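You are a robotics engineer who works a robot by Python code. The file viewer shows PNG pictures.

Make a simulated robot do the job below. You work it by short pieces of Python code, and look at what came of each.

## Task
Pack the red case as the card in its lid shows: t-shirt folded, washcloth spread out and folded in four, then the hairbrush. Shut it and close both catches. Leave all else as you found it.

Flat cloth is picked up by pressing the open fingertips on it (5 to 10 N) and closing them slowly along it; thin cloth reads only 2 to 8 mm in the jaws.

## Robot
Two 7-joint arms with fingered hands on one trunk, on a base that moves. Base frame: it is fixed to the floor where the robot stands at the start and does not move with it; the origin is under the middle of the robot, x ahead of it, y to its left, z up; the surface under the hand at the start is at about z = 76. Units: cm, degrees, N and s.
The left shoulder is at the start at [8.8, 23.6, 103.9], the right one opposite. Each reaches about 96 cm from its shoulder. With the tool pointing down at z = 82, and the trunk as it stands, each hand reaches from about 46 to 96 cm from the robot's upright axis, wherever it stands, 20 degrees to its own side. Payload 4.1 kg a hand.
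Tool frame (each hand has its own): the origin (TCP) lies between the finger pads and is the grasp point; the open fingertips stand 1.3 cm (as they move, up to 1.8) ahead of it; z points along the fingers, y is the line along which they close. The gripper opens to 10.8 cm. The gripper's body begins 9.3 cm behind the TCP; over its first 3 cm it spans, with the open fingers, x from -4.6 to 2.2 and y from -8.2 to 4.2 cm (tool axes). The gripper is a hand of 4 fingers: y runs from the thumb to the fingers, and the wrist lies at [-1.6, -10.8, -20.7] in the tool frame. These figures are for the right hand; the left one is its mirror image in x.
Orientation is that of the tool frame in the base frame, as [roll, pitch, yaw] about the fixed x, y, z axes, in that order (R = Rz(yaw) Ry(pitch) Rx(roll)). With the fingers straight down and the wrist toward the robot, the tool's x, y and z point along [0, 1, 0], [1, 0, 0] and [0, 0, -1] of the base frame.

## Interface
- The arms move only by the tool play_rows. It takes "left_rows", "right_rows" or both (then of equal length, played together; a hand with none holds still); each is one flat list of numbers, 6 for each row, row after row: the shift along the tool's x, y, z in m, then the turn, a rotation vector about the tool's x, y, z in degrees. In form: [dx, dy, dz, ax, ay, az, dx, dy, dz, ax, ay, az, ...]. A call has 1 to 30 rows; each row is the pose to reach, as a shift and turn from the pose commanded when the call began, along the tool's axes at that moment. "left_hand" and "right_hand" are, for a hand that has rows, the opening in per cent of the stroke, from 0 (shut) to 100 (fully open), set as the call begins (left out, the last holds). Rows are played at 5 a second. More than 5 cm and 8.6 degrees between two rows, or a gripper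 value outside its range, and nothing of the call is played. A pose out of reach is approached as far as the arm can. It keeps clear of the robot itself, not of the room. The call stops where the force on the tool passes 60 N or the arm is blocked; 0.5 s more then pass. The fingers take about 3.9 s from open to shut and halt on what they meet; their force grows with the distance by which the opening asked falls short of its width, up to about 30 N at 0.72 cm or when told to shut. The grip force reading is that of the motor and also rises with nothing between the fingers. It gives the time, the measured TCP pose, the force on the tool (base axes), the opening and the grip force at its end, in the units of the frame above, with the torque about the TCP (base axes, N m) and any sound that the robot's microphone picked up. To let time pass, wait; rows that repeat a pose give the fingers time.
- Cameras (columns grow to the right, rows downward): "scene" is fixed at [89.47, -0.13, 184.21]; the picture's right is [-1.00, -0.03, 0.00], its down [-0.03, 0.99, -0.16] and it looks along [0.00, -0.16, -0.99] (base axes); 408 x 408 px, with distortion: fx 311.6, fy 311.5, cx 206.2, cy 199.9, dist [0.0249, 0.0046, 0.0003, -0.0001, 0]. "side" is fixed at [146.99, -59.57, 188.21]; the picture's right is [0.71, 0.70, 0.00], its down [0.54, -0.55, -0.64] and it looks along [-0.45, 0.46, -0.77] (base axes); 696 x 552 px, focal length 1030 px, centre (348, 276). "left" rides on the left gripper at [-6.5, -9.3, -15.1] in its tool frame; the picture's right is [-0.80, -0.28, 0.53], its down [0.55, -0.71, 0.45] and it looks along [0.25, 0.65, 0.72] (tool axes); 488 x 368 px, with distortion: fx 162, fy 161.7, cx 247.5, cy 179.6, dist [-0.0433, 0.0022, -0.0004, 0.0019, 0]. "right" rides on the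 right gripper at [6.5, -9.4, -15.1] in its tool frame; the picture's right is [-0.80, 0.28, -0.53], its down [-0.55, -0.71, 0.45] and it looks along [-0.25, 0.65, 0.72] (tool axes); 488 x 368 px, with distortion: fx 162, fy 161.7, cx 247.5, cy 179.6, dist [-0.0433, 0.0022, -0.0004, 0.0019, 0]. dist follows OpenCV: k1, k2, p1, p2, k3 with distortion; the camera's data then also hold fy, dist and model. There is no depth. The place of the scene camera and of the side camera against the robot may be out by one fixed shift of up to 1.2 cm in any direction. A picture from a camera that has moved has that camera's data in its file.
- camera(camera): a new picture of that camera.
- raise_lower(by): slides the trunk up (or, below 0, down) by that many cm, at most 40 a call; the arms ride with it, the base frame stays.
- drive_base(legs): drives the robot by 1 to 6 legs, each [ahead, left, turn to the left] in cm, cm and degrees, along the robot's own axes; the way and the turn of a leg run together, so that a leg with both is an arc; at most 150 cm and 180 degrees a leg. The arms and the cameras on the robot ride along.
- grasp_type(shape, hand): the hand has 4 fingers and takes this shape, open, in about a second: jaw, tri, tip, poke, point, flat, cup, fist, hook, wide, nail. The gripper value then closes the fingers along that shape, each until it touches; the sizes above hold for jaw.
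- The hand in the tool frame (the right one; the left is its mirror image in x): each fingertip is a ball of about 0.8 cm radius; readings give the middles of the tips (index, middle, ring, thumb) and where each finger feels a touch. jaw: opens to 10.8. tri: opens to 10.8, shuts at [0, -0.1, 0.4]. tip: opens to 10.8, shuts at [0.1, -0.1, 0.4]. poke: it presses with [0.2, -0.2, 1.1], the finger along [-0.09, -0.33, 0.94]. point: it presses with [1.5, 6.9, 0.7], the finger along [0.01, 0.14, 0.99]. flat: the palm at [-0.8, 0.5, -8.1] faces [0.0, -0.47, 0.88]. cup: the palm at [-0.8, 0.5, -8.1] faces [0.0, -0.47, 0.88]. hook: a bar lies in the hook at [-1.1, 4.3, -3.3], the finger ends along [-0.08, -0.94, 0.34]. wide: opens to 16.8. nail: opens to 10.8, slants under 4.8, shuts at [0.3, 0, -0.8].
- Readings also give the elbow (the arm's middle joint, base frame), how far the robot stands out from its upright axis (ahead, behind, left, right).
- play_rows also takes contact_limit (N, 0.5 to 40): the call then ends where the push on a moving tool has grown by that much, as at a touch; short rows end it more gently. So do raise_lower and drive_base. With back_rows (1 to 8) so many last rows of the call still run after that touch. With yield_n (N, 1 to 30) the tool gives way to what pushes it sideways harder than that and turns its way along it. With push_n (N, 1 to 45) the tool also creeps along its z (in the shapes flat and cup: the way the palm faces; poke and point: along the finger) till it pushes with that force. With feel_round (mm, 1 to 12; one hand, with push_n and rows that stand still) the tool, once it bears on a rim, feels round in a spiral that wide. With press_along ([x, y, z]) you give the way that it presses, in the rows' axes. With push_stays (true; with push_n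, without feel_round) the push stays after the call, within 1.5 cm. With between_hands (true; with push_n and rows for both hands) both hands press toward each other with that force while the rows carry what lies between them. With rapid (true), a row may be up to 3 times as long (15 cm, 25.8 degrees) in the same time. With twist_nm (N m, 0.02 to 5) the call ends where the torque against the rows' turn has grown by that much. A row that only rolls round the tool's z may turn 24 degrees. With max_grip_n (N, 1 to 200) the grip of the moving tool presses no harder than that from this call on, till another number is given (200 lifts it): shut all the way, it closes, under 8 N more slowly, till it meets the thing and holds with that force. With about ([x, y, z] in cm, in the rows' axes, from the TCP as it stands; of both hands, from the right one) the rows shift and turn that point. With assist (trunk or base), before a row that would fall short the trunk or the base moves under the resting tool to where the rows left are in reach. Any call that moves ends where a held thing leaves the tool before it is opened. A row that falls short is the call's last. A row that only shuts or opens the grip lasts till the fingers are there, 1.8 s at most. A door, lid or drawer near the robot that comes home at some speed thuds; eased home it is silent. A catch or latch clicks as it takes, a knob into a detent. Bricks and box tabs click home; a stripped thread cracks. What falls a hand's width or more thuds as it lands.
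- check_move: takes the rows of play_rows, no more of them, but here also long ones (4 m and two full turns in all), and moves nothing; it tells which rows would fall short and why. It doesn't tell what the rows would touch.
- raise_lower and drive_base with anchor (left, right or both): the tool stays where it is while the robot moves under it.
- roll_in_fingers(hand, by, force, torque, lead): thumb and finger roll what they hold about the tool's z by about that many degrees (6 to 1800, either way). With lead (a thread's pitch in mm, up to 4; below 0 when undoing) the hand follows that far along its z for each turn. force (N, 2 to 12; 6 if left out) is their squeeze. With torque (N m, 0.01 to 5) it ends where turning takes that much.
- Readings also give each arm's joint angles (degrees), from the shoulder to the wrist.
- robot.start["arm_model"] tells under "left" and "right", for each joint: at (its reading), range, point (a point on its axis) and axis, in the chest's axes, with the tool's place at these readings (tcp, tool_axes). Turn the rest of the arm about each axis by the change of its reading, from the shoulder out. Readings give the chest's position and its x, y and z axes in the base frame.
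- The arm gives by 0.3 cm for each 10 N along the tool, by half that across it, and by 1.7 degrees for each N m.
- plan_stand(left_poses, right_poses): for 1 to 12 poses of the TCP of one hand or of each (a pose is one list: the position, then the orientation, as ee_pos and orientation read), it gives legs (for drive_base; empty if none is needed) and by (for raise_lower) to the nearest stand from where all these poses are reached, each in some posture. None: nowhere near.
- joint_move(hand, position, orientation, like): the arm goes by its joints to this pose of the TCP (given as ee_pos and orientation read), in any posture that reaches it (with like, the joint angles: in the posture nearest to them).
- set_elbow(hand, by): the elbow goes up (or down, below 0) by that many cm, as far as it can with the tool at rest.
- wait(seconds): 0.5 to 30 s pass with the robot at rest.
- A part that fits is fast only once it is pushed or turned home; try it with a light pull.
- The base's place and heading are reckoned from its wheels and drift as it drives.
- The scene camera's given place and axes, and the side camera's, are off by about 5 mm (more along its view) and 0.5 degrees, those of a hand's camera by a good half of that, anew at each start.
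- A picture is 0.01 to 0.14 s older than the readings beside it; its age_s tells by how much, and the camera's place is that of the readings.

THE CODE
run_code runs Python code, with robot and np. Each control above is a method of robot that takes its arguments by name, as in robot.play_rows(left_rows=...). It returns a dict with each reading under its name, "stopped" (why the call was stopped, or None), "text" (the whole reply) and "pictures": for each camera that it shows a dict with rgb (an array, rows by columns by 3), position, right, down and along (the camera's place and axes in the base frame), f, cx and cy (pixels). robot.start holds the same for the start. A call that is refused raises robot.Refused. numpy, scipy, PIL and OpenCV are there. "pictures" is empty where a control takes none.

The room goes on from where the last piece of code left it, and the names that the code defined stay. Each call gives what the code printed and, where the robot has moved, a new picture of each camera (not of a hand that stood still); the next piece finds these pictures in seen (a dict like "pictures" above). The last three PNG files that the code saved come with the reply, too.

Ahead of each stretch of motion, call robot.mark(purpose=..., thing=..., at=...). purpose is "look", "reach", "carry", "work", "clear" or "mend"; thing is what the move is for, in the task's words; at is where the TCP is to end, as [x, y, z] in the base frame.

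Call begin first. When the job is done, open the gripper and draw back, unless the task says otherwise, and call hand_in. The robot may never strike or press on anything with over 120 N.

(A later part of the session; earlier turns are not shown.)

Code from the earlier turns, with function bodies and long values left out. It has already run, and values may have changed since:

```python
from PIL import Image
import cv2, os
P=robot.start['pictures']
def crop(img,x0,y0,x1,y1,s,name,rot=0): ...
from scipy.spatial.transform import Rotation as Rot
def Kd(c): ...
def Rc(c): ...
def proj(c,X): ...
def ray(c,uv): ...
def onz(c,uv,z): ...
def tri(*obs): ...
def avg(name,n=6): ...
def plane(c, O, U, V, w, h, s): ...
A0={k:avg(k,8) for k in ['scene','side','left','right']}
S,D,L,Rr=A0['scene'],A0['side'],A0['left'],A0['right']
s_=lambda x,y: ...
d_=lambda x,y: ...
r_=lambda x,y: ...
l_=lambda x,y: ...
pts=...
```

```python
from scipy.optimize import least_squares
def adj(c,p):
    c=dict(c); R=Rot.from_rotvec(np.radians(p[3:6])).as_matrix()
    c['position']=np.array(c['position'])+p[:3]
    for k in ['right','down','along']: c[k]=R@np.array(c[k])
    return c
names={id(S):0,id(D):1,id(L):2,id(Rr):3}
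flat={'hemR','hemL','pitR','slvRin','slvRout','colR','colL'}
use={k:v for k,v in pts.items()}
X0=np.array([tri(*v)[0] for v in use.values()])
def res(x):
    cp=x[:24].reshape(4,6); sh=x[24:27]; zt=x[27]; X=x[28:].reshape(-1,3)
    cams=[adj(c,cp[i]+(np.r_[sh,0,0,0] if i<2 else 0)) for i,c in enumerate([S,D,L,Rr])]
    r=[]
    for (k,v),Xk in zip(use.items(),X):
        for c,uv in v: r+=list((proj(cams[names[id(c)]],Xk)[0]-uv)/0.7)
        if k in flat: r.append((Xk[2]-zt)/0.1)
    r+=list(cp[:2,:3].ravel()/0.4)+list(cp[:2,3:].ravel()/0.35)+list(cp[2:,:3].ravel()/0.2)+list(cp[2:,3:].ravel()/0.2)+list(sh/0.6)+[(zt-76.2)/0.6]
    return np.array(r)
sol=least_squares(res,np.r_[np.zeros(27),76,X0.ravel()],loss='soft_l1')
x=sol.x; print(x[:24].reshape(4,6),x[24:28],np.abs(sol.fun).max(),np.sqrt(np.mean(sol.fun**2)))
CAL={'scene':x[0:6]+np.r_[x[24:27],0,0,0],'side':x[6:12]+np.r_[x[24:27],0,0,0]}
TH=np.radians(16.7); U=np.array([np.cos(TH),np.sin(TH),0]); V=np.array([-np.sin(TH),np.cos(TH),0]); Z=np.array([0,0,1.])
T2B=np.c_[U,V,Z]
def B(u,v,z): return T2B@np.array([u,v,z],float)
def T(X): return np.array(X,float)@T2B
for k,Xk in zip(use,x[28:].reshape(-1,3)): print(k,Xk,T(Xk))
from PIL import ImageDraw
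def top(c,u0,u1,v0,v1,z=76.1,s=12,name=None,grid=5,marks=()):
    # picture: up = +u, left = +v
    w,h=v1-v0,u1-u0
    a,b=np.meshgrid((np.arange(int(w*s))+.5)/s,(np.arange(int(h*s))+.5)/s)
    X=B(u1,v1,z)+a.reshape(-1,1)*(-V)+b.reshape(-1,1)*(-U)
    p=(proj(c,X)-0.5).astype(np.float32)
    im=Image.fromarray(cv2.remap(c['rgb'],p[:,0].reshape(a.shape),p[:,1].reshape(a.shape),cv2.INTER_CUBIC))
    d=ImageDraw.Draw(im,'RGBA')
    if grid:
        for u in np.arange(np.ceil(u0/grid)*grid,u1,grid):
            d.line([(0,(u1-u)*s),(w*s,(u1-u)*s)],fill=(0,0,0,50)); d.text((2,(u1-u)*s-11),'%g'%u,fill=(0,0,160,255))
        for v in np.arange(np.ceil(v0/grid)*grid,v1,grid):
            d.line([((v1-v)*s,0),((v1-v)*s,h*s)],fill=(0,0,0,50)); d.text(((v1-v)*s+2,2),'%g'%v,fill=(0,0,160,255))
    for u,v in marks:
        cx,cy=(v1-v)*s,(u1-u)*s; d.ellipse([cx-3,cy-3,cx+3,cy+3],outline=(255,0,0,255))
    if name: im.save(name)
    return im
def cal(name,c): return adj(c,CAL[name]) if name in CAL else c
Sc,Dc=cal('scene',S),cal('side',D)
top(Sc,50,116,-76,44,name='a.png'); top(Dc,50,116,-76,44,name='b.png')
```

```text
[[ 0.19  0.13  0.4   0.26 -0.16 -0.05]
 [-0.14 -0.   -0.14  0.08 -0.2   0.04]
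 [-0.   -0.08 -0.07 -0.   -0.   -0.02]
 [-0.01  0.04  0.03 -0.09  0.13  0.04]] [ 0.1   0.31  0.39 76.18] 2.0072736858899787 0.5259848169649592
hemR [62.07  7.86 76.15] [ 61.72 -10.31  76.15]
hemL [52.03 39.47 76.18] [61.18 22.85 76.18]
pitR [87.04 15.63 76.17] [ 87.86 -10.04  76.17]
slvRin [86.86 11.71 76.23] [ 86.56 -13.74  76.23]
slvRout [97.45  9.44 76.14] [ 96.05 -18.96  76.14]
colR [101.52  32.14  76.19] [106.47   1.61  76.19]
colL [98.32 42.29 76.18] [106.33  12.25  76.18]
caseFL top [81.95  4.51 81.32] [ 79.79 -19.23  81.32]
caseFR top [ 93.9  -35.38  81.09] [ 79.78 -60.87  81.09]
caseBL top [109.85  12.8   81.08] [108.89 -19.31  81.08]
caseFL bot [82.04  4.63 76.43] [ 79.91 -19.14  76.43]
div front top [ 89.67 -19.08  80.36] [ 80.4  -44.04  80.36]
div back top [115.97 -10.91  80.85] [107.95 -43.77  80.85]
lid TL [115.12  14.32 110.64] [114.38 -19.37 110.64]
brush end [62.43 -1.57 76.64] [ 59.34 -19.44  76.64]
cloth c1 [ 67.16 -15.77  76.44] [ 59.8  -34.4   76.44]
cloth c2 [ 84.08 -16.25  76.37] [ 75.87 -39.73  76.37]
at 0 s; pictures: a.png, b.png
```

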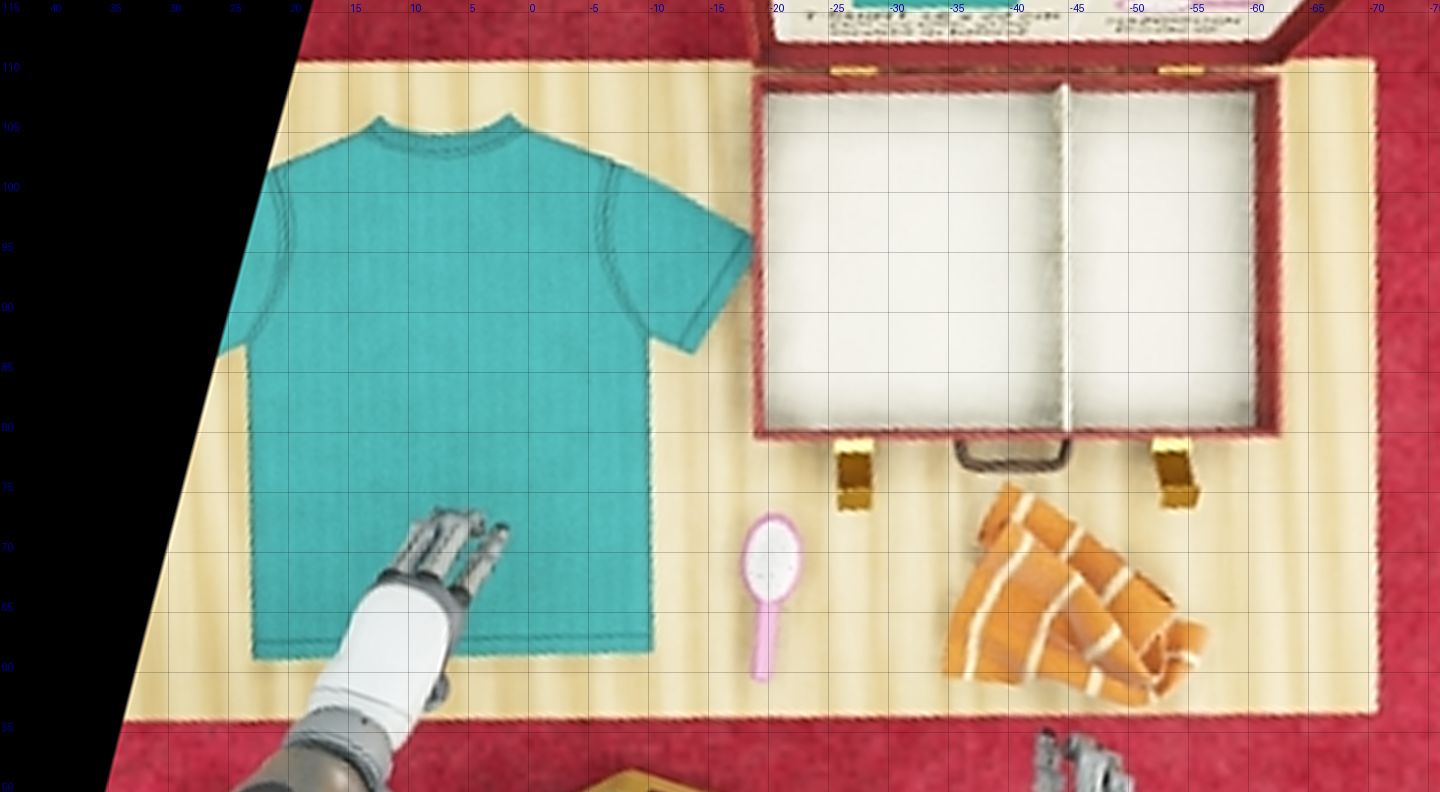

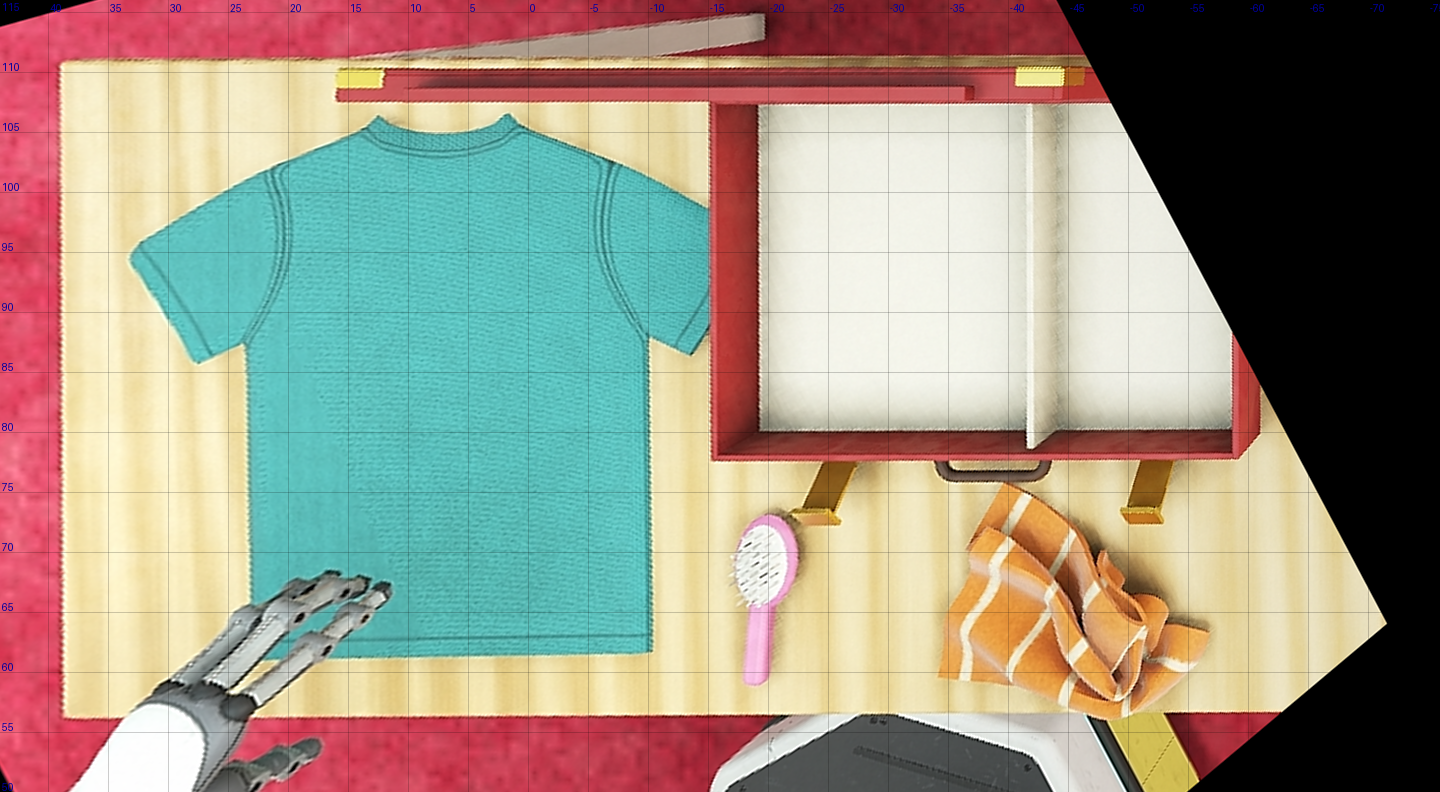

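```python
from scipy.spatial.transform import Slerp
from scipy.interpolate import CubicSpline, PchipInterpolator
ST=dict(robot.start)
def upd(r):
    for k,v in r.items():
        if k not in('pictures',): ST[k]=v
    return r
def pose(h):   # table frame
    return T(ST[h+'_ee_pos']), T2B.T@Rot.from_euler('xyz',ST[h+'_orientation'],degrees=True).as_matrix()
def Rv(ax,a): 
    ax=np.array(ax,float); return Rot.from_rotvec(np.radians(a)*ax/np.linalg.norm(ax)).as_matrix()
R0=np.array([[0,1,0],[1,0,0],[0,0,-1.]])
def Rd(yaw=0,lean=0,pitch=0):
    # yaw: thumb->fingers direction from +u; lean>0: wrist leans to the hand's left; pitch>0: wrist leans back (thumb side)
    return Rv([0,0,1],yaw)@Rv([1,0,0],-lean)@Rv([0,1,0],-pitch)@R0
def p6(p,R): return list(B(*p))+list(Rot.from_matrix(T2B@R).as_euler('xyz',degrees=True))
def path(h,wps,start=None,vmax=4.0,wmax=7.0,n=None,ease=True):
    p0,Rs=start if start is not None else pose(h)
    Ps=[np.array(p0,float)]+[np.array(w[0],float) for w in wps]; RR=[Rs]
    for w in wps: RR.append(w[1] if len(w)>1 and w[1] is not None else RR[-1])
    RR=Rot.from_matrix(np.array(RR))
    d=[max(np.linalg.norm(Ps[i+1]-Ps[i])/vmax,np.degrees((RR[i].inv()*RR[i+1]).magnitude())/wmax,1e-3) for i in range(len(wps))]
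    t=np.r_[0,np.cumsum(d)]; f=PchipInterpolator(t,np.array(Ps)); sl=Slerp(t,RR)
    m=n or max(1,int(np.ceil(t[-1]*(1.25 if ease else 1))))
    while True:
        s=np.arange(1,m+1)/m
        if ease: s=0.5*s+0.5*(1-np.cos(np.pi*s))/2
        s=np.clip(s*t[-1],0,t[-1]); out=[(f(a),sl(a).as_matrix()) for a in s]
        prev=(Ps[0],Rs); ok=True
        for o in out:
            if np.linalg.norm(o[0]-prev[0])>4.8 or np.degrees(Rot.from_matrix(prev[1].T@o[1]).magnitude())>8.3: ok=False
            prev=o
        if ok or n: return out
        m+=1
def rows(h,traj,start=None):
    p0,Rs=start if start is not None else pose(h); r=[]
    for p,R in traj: r+=list(Rs.T@(np.array(p)-p0)/100)+list(Rot.from_matrix(Rs.T@R).as_rotvec(degrees=True))
    return [float(a) for a in r]
def brief(r):
    print('t',r['time_s'],'stopped:',r['stopped'])
    for h in('left','right'):
        p,R=pose(h); print(' ',h,p,'F',T(ST[h+'_ft_force']),'w',ST[h+'_grip_width'],'gf',ST[h+'_finger_force'],'q',ST[h+'_joint angles'],'elb',T(ST[h+'_elbow']))
    for k in r:
        if any(s in k for s in('touch','sound','heard','feel','note','short')): print('  ',k,r[k])
def play(l=None,r=None,lh=None,rh=None,quiet=False,**kw):
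    n=max(len(l or []),len(r or []))
    if l: l=list(l)+[l[-1]]*(n-len(l))
    if r: r=list(r)+[r[-1]]*(n-len(r))
    k=int(np.ceil(n/30)); cuts=[round(i*n/k) for i in range(k+1)]
    for a,b in zip(cuts[:-1],cuts[1:]):
        args=dict(kw)
        if l: args['left_rows']=rows('left',l[a:b])
        if r: args['right_rows']=rows('right',r[a:b])
        if lh is not None and l: args['left_hand']=lh
        if rh is not None and r: args['right_hand']=rh
        res_=upd(robot.play_rows(**args))
        if res_['stopped']: break
    if not quiet: brief(res_)
    return res_
def both(lw,rw,**kw):
    n=max(len(path('left',lw,**kw)),len(path('right',rw,**kw)))
    return path('left',lw,n=n,**kw),path('right',rw,n=n,**kw)
def check(l=None,r=None):
    args={}
    n=max(len(l or []),len(r or []))
    idx=np.unique(np.linspace(0,n-1,min(n,30)).round().astype(int))
    if l: args['left_rows']=rows('left',[l[min(i,len(l)-1)] for i in idx])
    if r: args['right_rows']=rows('right',[r[min(i,len(r)-1)] for i in idx])
    x=robot.check_move(**args); print(x['text']); return x
def mark(purpose,thing,p): robot.mark(purpose=purpose,thing=thing,at=[float(a) for a in B(*p)])
# own arm model
AM=robot.start['arm_model']
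def fk(h,q):
    m=AM[h]; R=np.eye(3); t=np.zeros(3); J=[];AX=[]
    for i in range(7):
        pt=np.array(m['point'][i]); J.append(R@pt+t); AX.append(R@np.array(m['axis'][i]))
        Ri=Rv(m['axis'][i],q[i]-m['at'][i]); t=R@(pt-Ri@pt)+t; R=R@Ri
    return R@np.array(m['tcp'])+t, R@np.array(m['tool_axes']).T, np.array(J), np.array(AX)
def chest(): return T(ST['chest position']), T2B.T@np.array(ST['chest axes']).T
def ik(h,p,R,q0,ch,iters=60):
    cp,cR=ch; pt=cR.T@(np.array(p)-cp); Rt=cR.T@R; q=np.array(q0,float); rg=np.array(AM[h]['range']); mid=rg.mean(1); half=(rg[:,1]-rg[:,0])/2
    for it in range(iters):
        x,Rx,J,AX=fk(h,q); e=np.r_[pt-x,20*Rot.from_matrix(Rt@Rx.T).as_rotvec()]
        if np.linalg.norm(e)<0.03 and it>2: break
        Jm=np.r_[np.cross(AX,x-J).T,20*AX.T]; Ji=Jm.T@np.linalg.inv(Jm@Jm.T+1.0*np.eye(6))
        g=-((q-mid)/half)**7*0.1
        dq=Ji@e+(np.eye(7)-Ji@Jm)@g; dq*=min(1,0.25/np.abs(dq).max())
        q=np.clip(q+np.degrees(dq),rg[:,0]+2,rg[:,1]-2)
    x,Rx,J,AX=fk(h,q)
    return q,np.linalg.norm(np.r_[pt-x,20*Rot.from_matrix(Rt@Rx.T).as_rotvec()]),J@cR.T+cp
def sim(h,wps,ch=None,q0=None,start=None,show=True):
    ch=ch or chest(); q=np.array(q0 if q0 is not None else ST[h+'_joint angles'],float)
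    x,Rx,_,_=fk(h,q); cur=(ch[1]@x+ch[0],ch[1]@Rx); rg=np.array(AM[h]['range']); worst=0
    for w in wps:
        tr=path(h,[w],start=cur,ease=False); emax=0;mg=999
        for p,R in tr:
            q,e,J=ik(h,p,R,q,ch,20); emax=max(emax,e); mg=min(mg,np.minimum(q-rg[:,0],rg[:,1]-q).min())
        cur=tr[-1]; worst=max(worst,emax)
        if show: print(h,np.array(w[0]),'err %.2f margin %.0f'%(emax,mg),q.round(0),'elb',J[3].round(0),'wr',J[5].round(0))
    return q,worst
for u in (12,16):
    ch=(np.array([u+.7,6,102.9]),np.eye(3)); print('stand',u)
    sim('right',[((93,-16,77.3),Rd(0,15)),((93,-2,88),Rd(0,40)),((93,11.6,79),Rd(0,55)),((65,22,77.3),Rd(0,0)),((65,9.6,78),Rd(0,-55)),((102,0,77.3),Rd(0,0))],ch)
    sim('left',[((65,-9,77.3),Rd(0,0)),((65,4.6,78),Rd(0,55)),((92,30,77.3),Rd(0,0)),((92,1,79),Rd(0,-55)),((102,14,77.3),Rd(0,0))],ch)
print(T(ST['chest position']), onz(Sc,(886/2.8,720/2.8),20),T(onz(Sc,(886/2.8,720/2.8),20)))
```

```text
stand 12
right [ 93.  -16.   77.3] err 0.00 margin 26 [  76.   43.  -66.   64. -129.   68. -144.] elb [ 56. -33. 101.] wr [ 82. -12.  98.]
right [93 -2 88] err 0.00 margin 26 [  98.   19.  -84.   45. -129.   85. -146.] elb [ 59. -14. 110.] wr [ 82.  10. 105.]
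right [93.  11.6 79. ] err 10.47 margin 2 [  94.  -16.  -48.    4. -162.   80. -157.] elb [ 52.   6. 103.] wr [77. 26. 94.]
right [65.  22.  77.3] err 2.38 margin 2 [  95.   14.  -82.   92. -123.   86.  -80.] elb [ 59. -11. 107.] wr [54. 20. 98.]
right [65.   9.6 78. ] err 0.01 margin 9 [  61.   53.  -70.  123. -155.   41.  -54.] elb [ 51. -41.  96.] wr [54. -8. 89.]
right [102.    0.   77.3] err 1.88 margin 2 [  87.    9.  -89.    4.  -81.   48. -169.] elb [ 59. -10. 101.] wr [91. -1. 98.]
left [65.  -9.  77.3] err 0.00 margin 12 [  78.   14.  -80.  111.   42. -101.  109.] elb [59. 26. 96.] wr [54. -7. 98.]
left [65.   4.6 78. ] err 0.00 margin 13 [ 38.  48. -66. 130.   8. -46. 121.] elb [43. 54. 84.] wr [54. 22. 89.]
left [92.  30.  77.3] err 0.00 margin 15 [ 78.  54. -87.  88.  56. -52.  66.] elb [ 53.  51. 104.] wr [81. 32. 98.]
left [92  1 79] err 2.41 margin 10 [  99.  -13. -134.   32.   85.  -79.   52.] elb [ 53.   8. 102.] wr [ 79. -13.  93.]
left [102.   14.   77.3] err 111.94 margin 2 [ 168.  -21.  -70.    4.  122. -113. -170.] elb [ 24.  -4. 126.] wr [ 36. -29. 147.]
stand 16
right [ 93.  -16.   77.3] err 0.00 margin 26 [  74.   47.  -66.   75. -130.   72. -138.] elb [ 59. -36. 102.] wr [ 82. -12.  98.]
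right [93 -2 88] err 0.00 margin 24 [  98.   24.  -84.   58. -129.   91. -139.] elb [ 63. -17. 111.] wr [ 82.  10. 105.]
right [93.  11.6 79. ] err 2.65 margin 2 [  94.  -17.  -61.    4. -162.   83. -155.] elb [ 55.   7. 102.] wr [81. 27. 92.]
right [65.  22.  77.3] err 0.02 margin 15 [  97.   13.  -84.   97. -122.   88.  -73.] elb [ 63. -10. 108.] wr [54. 20. 98.]
right [65.   9.6 78. ] err 0.01 margin 3 [  63.   53.  -73.  131. -161.   47.  -46.] elb [ 55. -41.  97.] wr [54. -8. 89.]
right [102.    0.   77.3] err 0.01 margin 11 [  90.   24.  -96.   36.  -91.   47. -143.] elb [ 64. -19. 106.] wr [91. -2. 98.]
left [65.  -9.  77.3] err 0.01 margin 10 [  81.   13.  -84.  117.   44. -103.  117.] elb [63. 26. 98.] wr [54. -7. 98.]
left [65.   4.6 78. ] err 0.00 margin 7 [ 40.  51. -72. 135.  -0. -48. 129.] elb [47. 55. 85.] wr [54. 22. 89.]
left [92.  30.  77.3] err 0.00 margin 10 [ 80.  59. -92.  98.  53. -52.  74.] elb [ 56.  53. 106.] wr [81. 32. 98.]
left [92  1 79] err 0.02 margin 10 [  92.  -13. -112.   30.   60.  -89.   50.] elb [57.  9. 99.] wr [ 81. -15.  92.]
left [102.   14.   77.3] err 0.00 margin 19 [ 83.  29. -85.  63.  60. -55.  64.] elb [ 63.  35. 102.] wr [91. 16. 98.]
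[  0.43  -0.15 102.86] [32.98  3.07 20.  ] [32.47 -6.54 20.  ]
at 0 s; pictures: none, as the robot has not moved
```

```python
def leg_to(u,v,hd=16.7):
    x,y,h=ST['robot x, y, heading']; tgt=B(u,v,0)[:2]; d=Rv([0,0,1],-h)[:2,:2]@(tgt-np.array([x,y])); th=np.radians(hd-h)
    M=np.eye(2) if abs(th)<1e-4 else np.array([[np.sin(th),-(1-np.cos(th))],[1-np.cos(th),np.sin(th)]])/th
    a=np.linalg.solve(M,d); return [float(a[0]),float(a[1]),float(hd-h)]
lg=leg_to(18,7); print(lg)
mark('reach','t-shirt',(82,28,90))
r=upd(robot.drive_base(legs=[lg])); print(r['text'])
```

```text
[17.183417508061563, 9.551287208746164, 16.599999999999998]
time_s: 2.0
left_ee_pos: [71.76, 50.21, 89.99]
left_orientation: [-179.8, 0.0, 106.7]
left_ft_force: [-1.1, -0.6, -0.3]
left_wrist_torque: [0.11, -0.19, -0.04]
left_grip_width: 10.77
left_finger_force: 0.0
left_shape: jaw
left_fingertips: [[-0.96, 6.08, 0.42], [1.03, 6.2, 0.46], [2.8, 6.22, 0.0], [0.69, -6.12, 0.22]]
left_joint angles: [57.6, 55.1, -40.0, 123.6, 51.9, -97.2, 65.8]
left_elbow: [37.6, 69.2, 96.2]
right_ee_pos: [82.51, 8.95, 96.92]
right_orientation: [-179.8, 0.0, 106.6]
right_ft_force: [-1.7, 1.2, 0.0]
right_wrist_torque: [-0.03, -0.26, -0.16]
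right_grip_width: 10.8
right_finger_force: 0.1
right_shape: jaw
right_fingertips: [[0.87, 6.14, 0.42], [-1.04, 6.21, 0.43], [-2.81, 6.21, 0.0], [-0.65, -6.05, 0.14]]
right_joint angles: [72.7, 64.2, -39.8, 103.7, -112.2, 91.9, -130.9]
right_elbow: [65.4, -26.4, 106.6]
trunk travel left (down, up): [-53.5, 40.5]
robot x, y, heading: [16.49, 11.69, 16.4]
stands out: [72.0, 29.0, 57.0, 59.0]
chest position: [16.8, 12.04, 102.86]
chest axes: [[0.9586, 0.2848, -0.0049], [-0.2848, 0.9586, -0.0003], [0.0046, 0.0017, 1.0]]
at 2 s; pictures: scene, right, left, side
```

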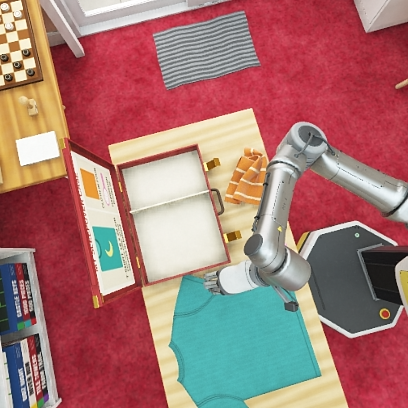

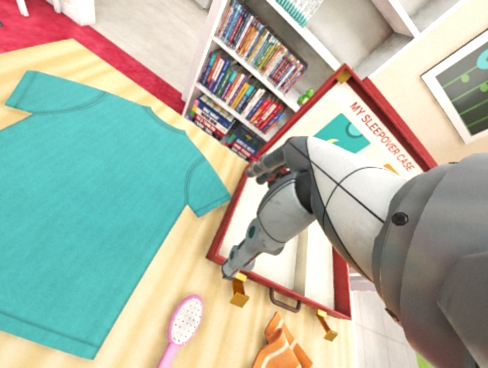

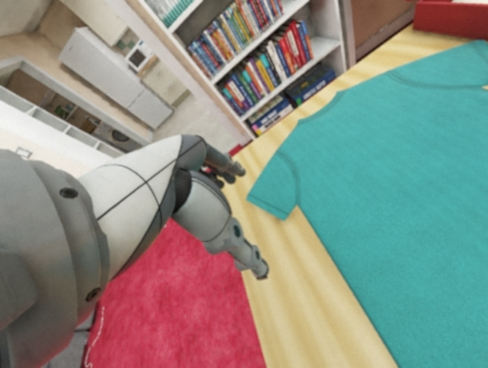

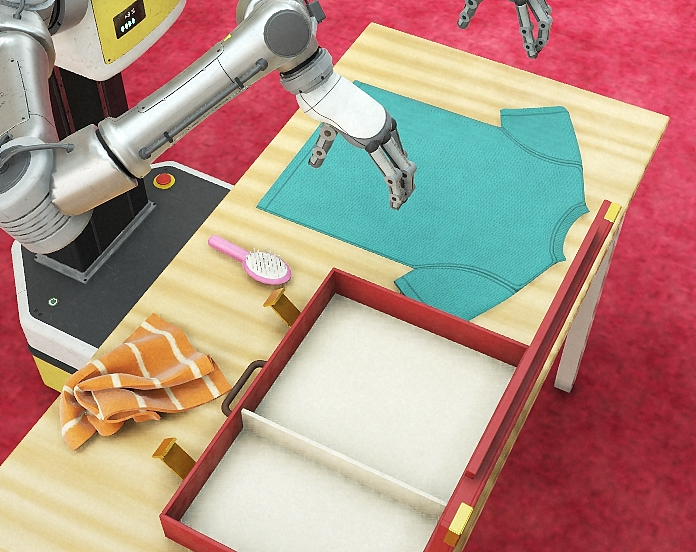

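```python
R1,L1=avg('right',4),avg('left',4)
mk=[(61.72,-10.31),(61.18,22.85),(87.86,-10.04),(86.56,-13.74),(96.05,-18.96),(106.47,1.61),(106.33,12.25),(94.6,33.2),(85.8,27.6),(87.3,23.6),(79.9,-19.2)]
top(R1,55,112,-30,40,s=16,name='a.png',marks=mk); top(L1,55,112,-30,40,s=16,name='b.png',marks=mk)
print(T([16.49,11.69,0]))
```

```text
[19.15  6.46  0.  ]
at 2 s; pictures: a.png, b.png
```

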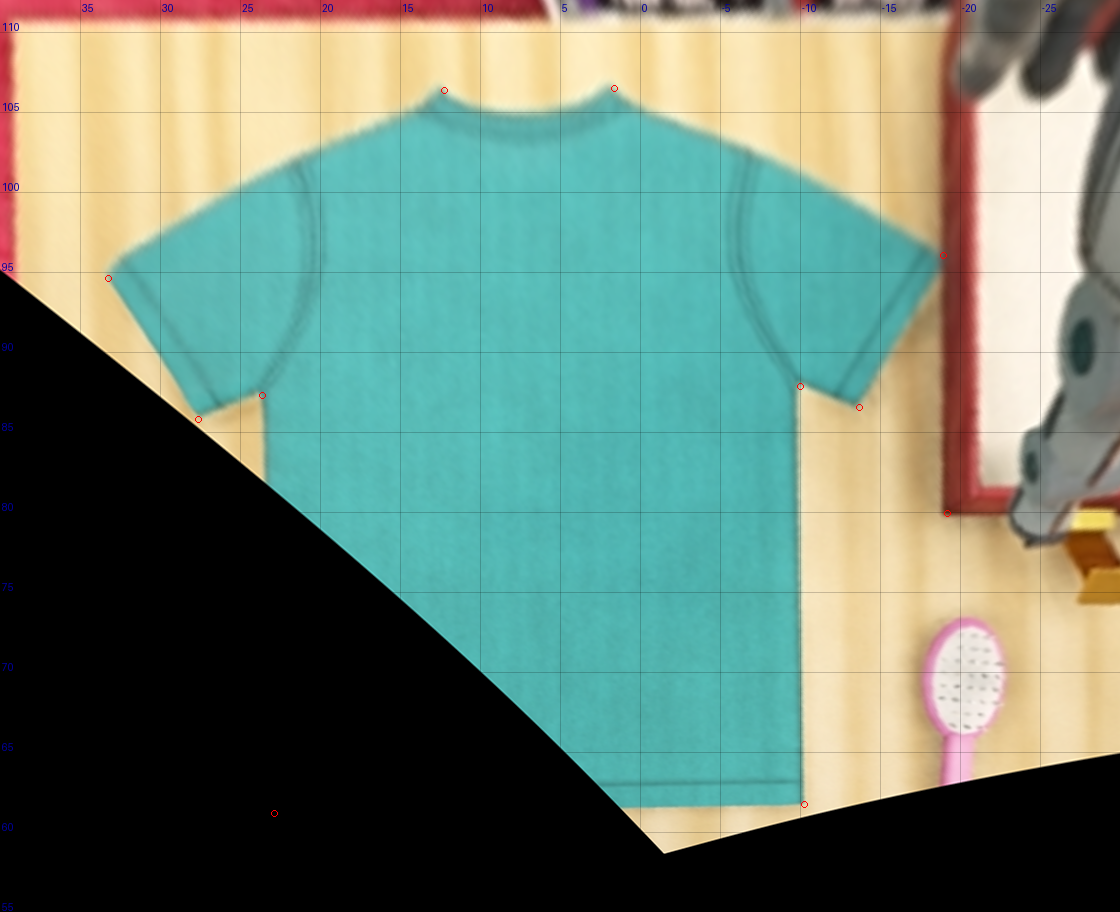

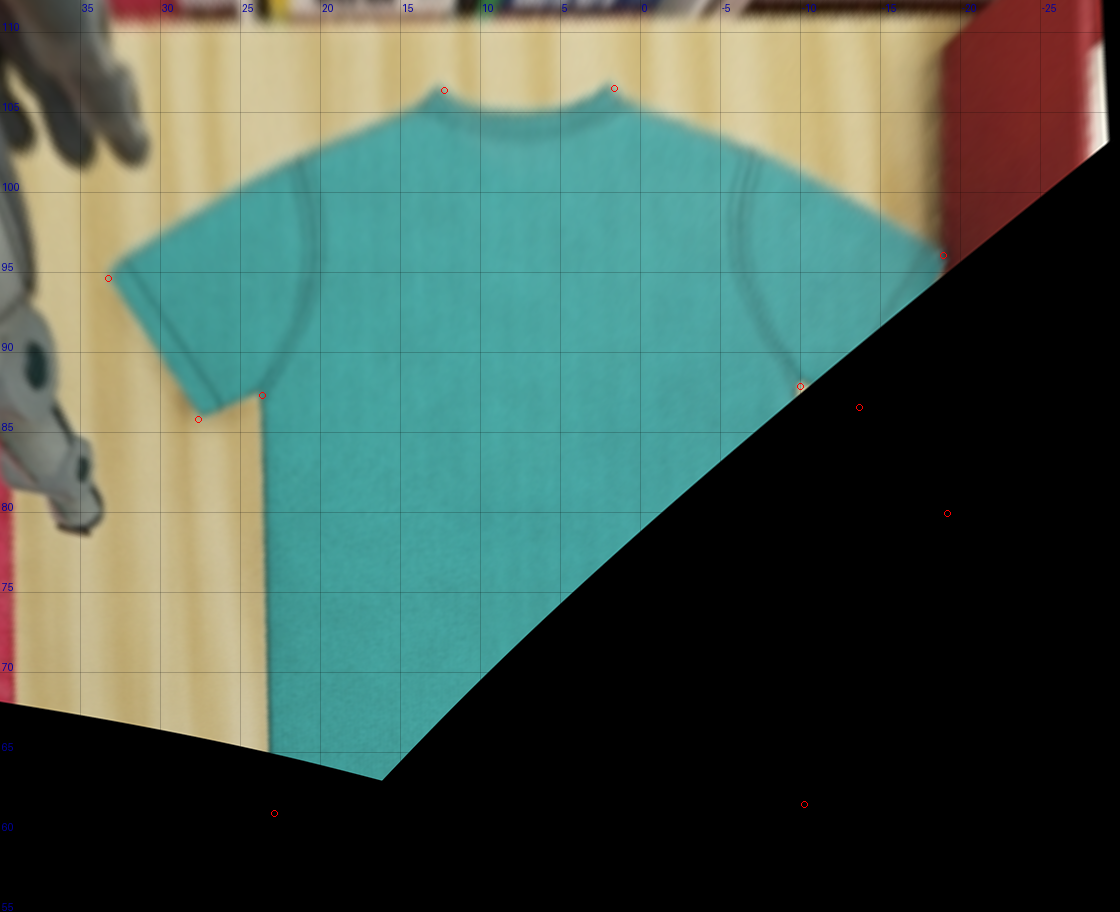

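```python
mark('reach','t-shirt',(92.3,29.8,80))
r=upd(robot.grasp_type(shape='tip',hand='left')); r=upd(robot.grasp_type(shape='tip',hand='right'))
for h in('left','right'): print(ST[h+'_fingertips'],ST[h+'_grip_width'])
lw=[((91.5,29.6,83),Rd(30)),((92.2,29.9,79.2),Rd(30))]
rw=[((72,4,90),Rd(5)),((64.6,21,82.5),Rd(0)),((64.5,22.0,79.2),Rd(0))]
sim('left',lw+[((92.2,29.9,77.3),Rd(30)),((92.2,16,86),Rd(0,-20)),((92.5,2,79),Rd(-20,-35))])
sim('right',rw+[((64.5,22,77.3),Rd(0)),((64.5,15.5,82),Rd(0,-25)),((64.6,9.5,78.5),Rd(0,-45))])
lt,rt=both(lw,rw); x=check(lt,rt); print(len(lt))
```

```text
[[0.1, 6.16, 0.35], [0.88, -0.36, -5.11], [2.72, -0.68, -5.96], [0.69, -6.12, 0.22]] 10.02
[[0.06, 5.75, 0.45], [-0.95, -0.4, -4.6], [-2.69, -0.76, -5.7], [-0.65, -6.05, 0.14]] 10.37
left [91.5 29.6 83. ] err 0.00 margin 16 [ 63.  48. -55. 103.  41. -99.  88.] elb [59. 51. 96.] wr [ 81.  26. 104.]
left [92.2 29.9 79.2] err 0.00 margin 21 [ 61.  47. -58. 100.  39. -94.  88.] elb [59. 51. 94.] wr [ 82.  26. 100.]
left [92.2 29.9 77.3] err 0.00 margin 23 [ 60.  47. -60. 100.  38. -92.  89.] elb [59. 51. 94.] wr [82. 26. 98.]
left [92.2 16.  86. ] err 0.00 margin 20 [ 81.  36. -73.  96.  47. -95.  68.] elb [ 65.  40. 103.] wr [ 81.  10. 106.]
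left [92.5  2.  79. ] err 0.00 margin 22 [ 86.  17. -88.  81.  40. -86.  59.] elb [ 66.  27. 101.] wr [79. -4. 97.]
right [72  4 90] err 0.00 margin 19 [  85.   44.  -59.  116. -118.   96. -101.] elb [ 63. -32. 108.] wr [ 61.   1. 111.]
right [64.6 21.  82.5] err 0.00 margin 18 [  98.   16.  -76.  105. -119.   96.  -72.] elb [ 66. -11. 110.] wr [ 54.  19. 103.]
right [64.5 22.  79.2] err 0.00 margin 22 [  97.   13.  -80.  103. -121.   93.  -70.] elb [ 66.  -9. 109.] wr [ 54.  20. 100.]
right [64.5 22.  77.3] err 0.00 margin 24 [  97.   12.  -83.  102. -122.   91.  -68.] elb [ 66.  -9. 108.] wr [54. 20. 98.]
right [64.5 15.5 82. ] err 0.00 margin 18 [  93.   35.  -80.  126. -132.   76.  -53.] elb [ 65. -24. 110.] wr [ 54.   5. 100.]
right [64.6  9.5 78.5] err 0.01 margin 7 [  73.   52.  -79.  137. -155.   59.  -46.] elb [ 60. -38. 101.] wr [54. -6. 92.]
every row is in reach
left fingertips at the last pose, as now bent (base frame): [[83.8, 59.6, 79.0], [78.7, 55.5, 84.4], [77.2, 56.5, 85.3], [74.9, 51.2, 79.1]]
right fingertips at the last pose, as now bent (base frame): [[60.8, 41.3, 78.8], [55.2, 38.5, 84.4], [55.3, 36.8, 85.3], [49.7, 37.2, 79.1]]
15
at 5 s; pictures: scene, right, left, side
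```

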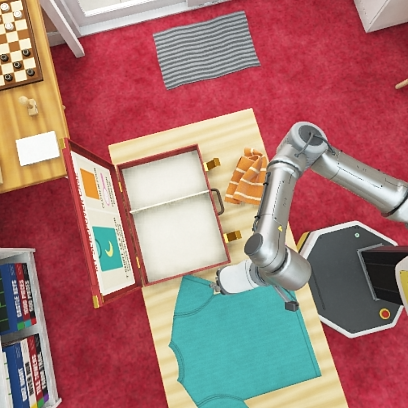

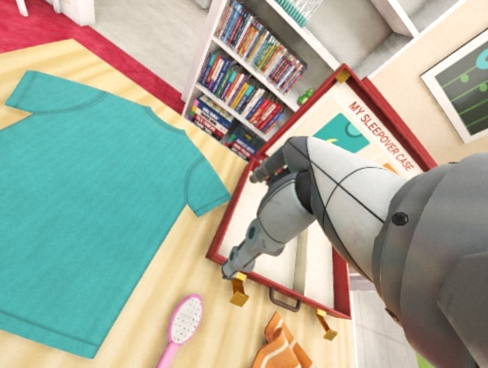

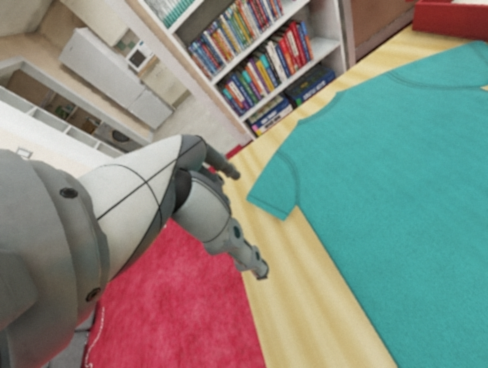

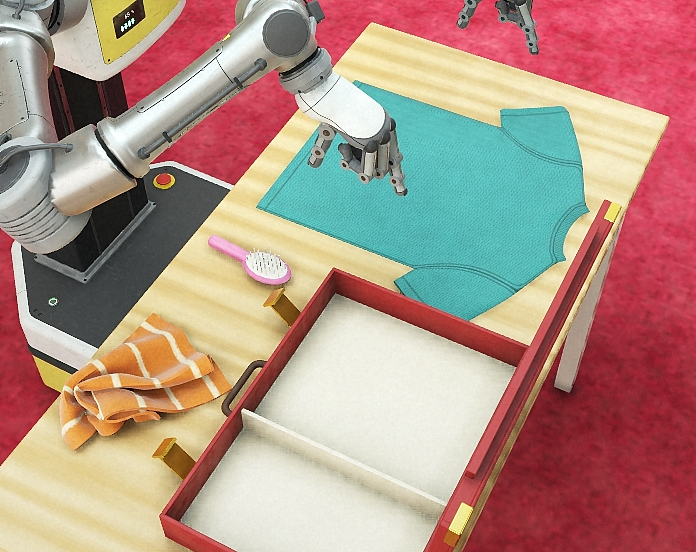

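```python
def tips(h):
    p,R=pose(h); f=np.array(ST[h+'_fingertips']); return (f@R.T+p)
mark('reach','t-shirt',(92.2,29.9,79.2))
r=play(lt,rt,35,35)
for h in('left','right'): print(ST[h+'_fingertips']); print(tips(h))
```

```text
t 10.4 stopped: None
  left [92.17 29.93 79.32] F [-1.48 -0.08 -0.5 ] w 3.83 gf 0.1 q [57.1, 43.4, -50.6, 100.3, 34.0, -99.0, 84.1] elb [58.8  49.49 91.3 ]
  right [64.39 22.02 79.28] F [ 0.09 -0.76  2.1 ] w 3.81 gf 0.0 q [93.8, 12.5, -76.4, 103.8, -123.9, 97.9, -72.1] elb [ 65.95  -9.87 106.3 ]
[[-0.01, 2.71, 0.41], [0.88, -0.36, -5.11], [2.71, -0.74, -6.02], [0.29, -2.72, 0.33]]
[[94.51 31.28 78.91]
 [91.42 30.49 84.43]
 [90.18 31.88 85.35]
 [89.67 28.81 78.99]]
[[-0.07, 2.61, 0.42], [-1.02, -0.43, -5.01], [-2.68, -0.77, -5.99], [-0.17, -2.71, 0.3]]
[[67.   21.96 78.86]
 [63.98 21.01 84.29]
 [63.64 19.35 85.28]
 [61.68 21.85 78.99]]
at 10 s; pictures: scene, right, left, side
```

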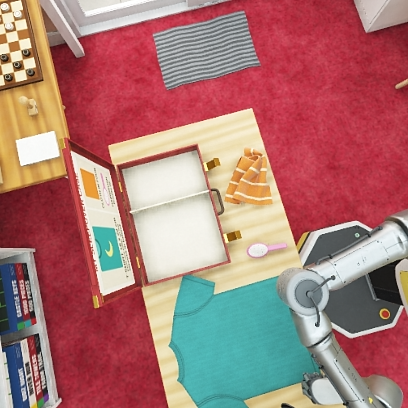

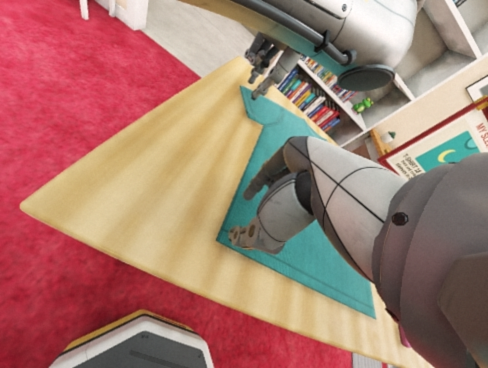

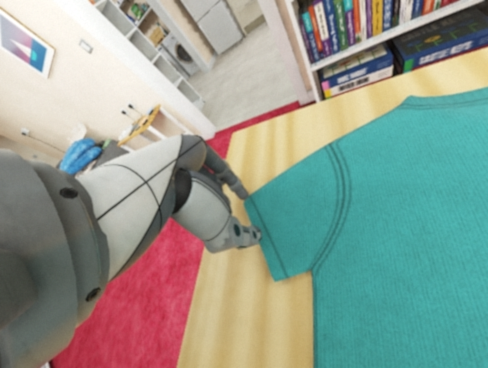

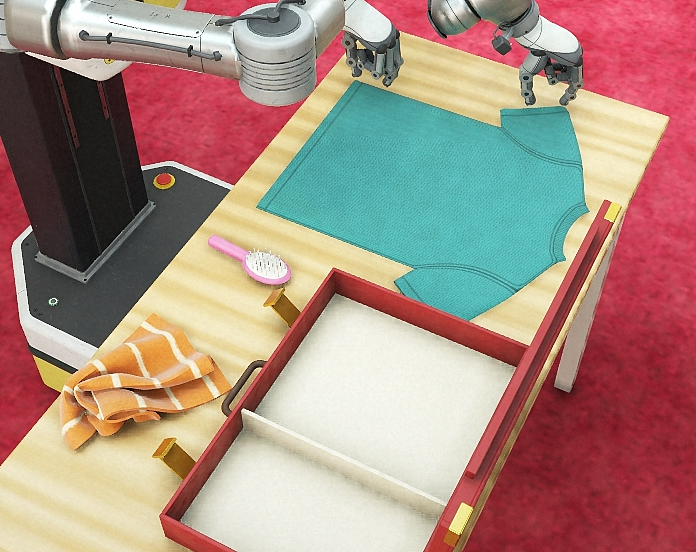

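```python
def look(n=3,cams=('scene','side','left','right')):
    global C
    C={k:cal(k,avg(k,n)) for k in cams}; return C
def hcat(ims,name):
    H=max(i.height for i in ims); W=sum(i.width for i in ims)+6*(len(ims)-1); o=Image.new('RGB',(W,H)); x=0
    for i in ims: o.paste(i,(x,0)); x+=i.width+6
    o.save(name)
look()
ml=[tuple(t[:2]) for t in tips('left')[[0,3]]]; mr=[tuple(t[:2]) for t in tips('right')[[0,3]]]
hcat([top(C['left'],80,105,18,38,s=30,marks=ml),top(C['right'],55,80,12,32,s=30,marks=mr)],'a.png')
```

```text
at 10 s; pictures: a.png
```

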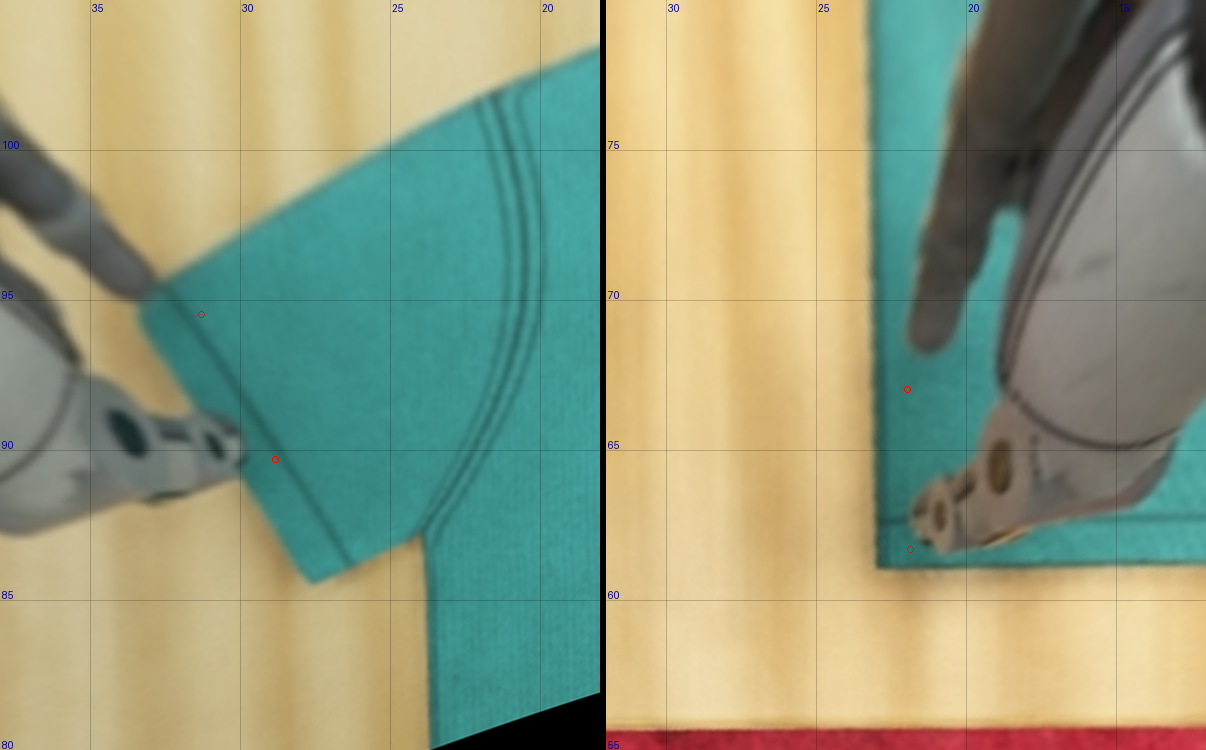

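```python
def still(h,n,d=(0,0,0)):
    p,R=pose(h); return [(p+np.array(d)*(i+1)/n,R) for i in range(n)]
mark('reach','t-shirt',(92.2,29.9,77.3))
r=play(still('left',8),still('right',8,(0.3,0,0)),push_n=7)
print(r['text'])
for h in('left','right'): print(tips(h))
```

```text
t 12.4 stopped: None
  left [92.16 29.95 77.35] F [-2.78  0.83  8.9 ] w 3.89 gf 0.1 q [55.4, 42.8, -51.5, 99.5, 32.1, -97.2, 84.4] elb [58.36 49.41 90.2 ]
  right [64.65 22.08 78.37] F [ 0.77 -2.32  0.9 ] w 3.81 gf 0.0 q [93.2, 12.2, -77.3, 103.1, -124.7, 97.1, -72.2] elb [ 65.95  -9.87 105.8 ]
time_s: 12.4
left_ee_pos: [79.67, 55.17, 77.35]
left_orientation: [179.7, -0.1, 136.9]
left_ft_force: [-2.9, 0.0, 8.9]
left_wrist_torque: [0.13, -0.44, -0.15]
left_grip_width: 3.89
left_finger_force: 0.1
left_shape: tip
left_fingertips: [[-0.03, 2.58, 0.43], [0.88, -0.36, -5.11], [2.71, -0.74, -6.02], [0.29, -2.72, 0.33]]
left_joint angles: [55.4, 42.8, -51.5, 99.5, 32.1, -97.2, 84.4]
left_elbow: [41.7, 64.1, 90.2]
right_ee_pos: [55.58, 39.73, 78.37]
right_orientation: [-179.9, 0.1, 106.8]
right_ft_force: [1.4, -2.0, 0.9]
right_wrist_torque: [0.39, 0.24, 0.23]
right_grip_width: 3.81
right_finger_force: 0.0
right_shape: tip
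right_fingertips: [[-0.07, 2.61, 0.42], [-1.02, -0.43, -5.01], [-2.68, -0.77, -5.99], [-0.17, -2.71, 0.3]]
right_joint angles: [93.2, 12.2, -77.3, 103.1, -124.7, 97.1, -72.2]
right_elbow: [66.0, 9.5, 105.8]
left joints allow a turn about the tool's z of: [160.0, -110.0]
right joints allow a turn about the tool's z of: [60.0, -80.0]
trunk travel left (down, up): [-53.5, 40.5]
robot x, y, heading: [16.47, 11.68, 16.4]
stands out: [78.0, 29.0, 51.0, 31.0]
chest position: [16.63, 12.08, 102.81]
chest axes: [[0.9587, 0.2844, -0.0035], [-0.2844, 0.9587, -0.0012], [0.003, 0.0021, 1.0]]
[[94.41 31.22 76.93]
 [91.39 30.51 82.46]
 [90.14 31.89 83.37]
 [89.67 28.83 77.01]]
[[67.26 22.02 77.95]
 [64.23 21.07 83.38]
 [63.9  19.41 84.37]
 [61.94 21.91 78.08]]
at 13 s; pictures: scene, right, left, side
```

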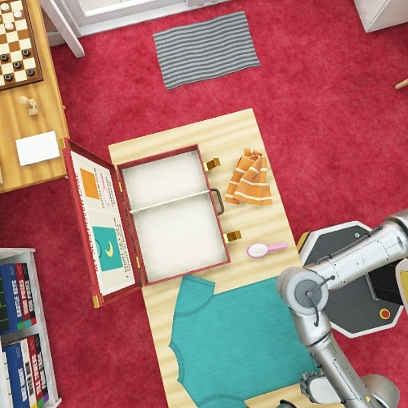

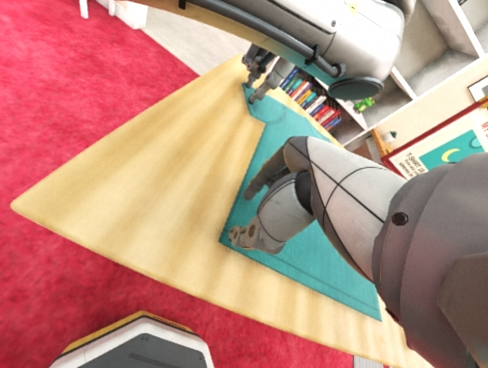

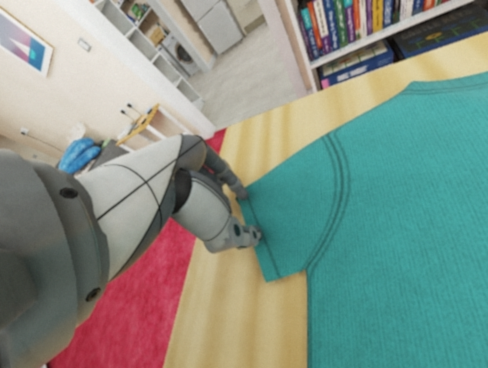

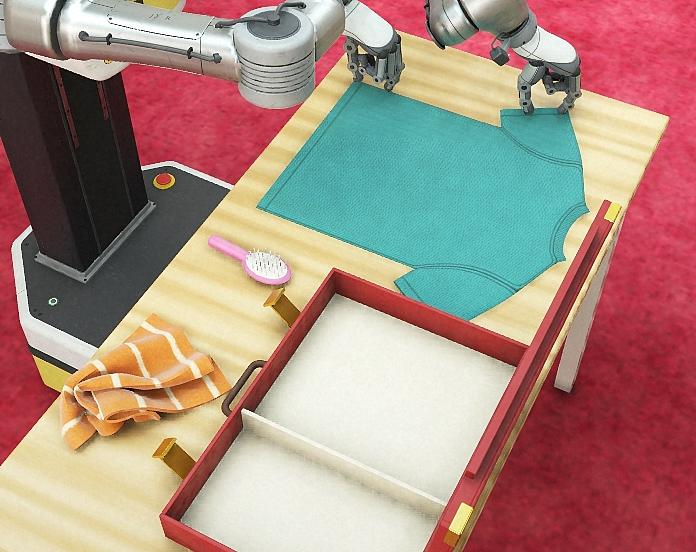

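```python
mark('reach','t-shirt',(64.7,22.05,77.3))
p,R=pose('right')
r=play(None,[(p+[0,0,-0.35],R),(p+[0,0,-0.6],R)]+[(p+[0,0,-0.6],R)]*4,push_n=7)
for h in('left','right'): print(tips(h))
```

```text
t 14.5 stopped: None
  left [92.16 29.96 77.37] F [-1.94  1.52  8.4 ] w 3.78 gf 0.1 q [55.5, 42.8, -51.4, 99.4, 32.2, -97.2, 84.4] elb [58.36 49.41 90.2 ]
  right [64.65 22.02 77.4 ] F [ 0.26 -0.18  6.5 ] w 3.92 gf 0.1 q [92.5, 12.0, -78.2, 103.0, -125.5, 96.4, -71.9] elb [ 65.97  -9.77 105.2 ]
[[94.4  31.24 76.95]
 [91.39 30.52 82.48]
 [90.14 31.91 83.39]
 [89.66 28.84 77.03]]
[[67.26 21.95 76.97]
 [64.24 21.01 82.41]
 [63.91 19.35 83.4 ]
 [61.94 21.84 77.11]]
at 15 s; pictures: scene, right, side
```

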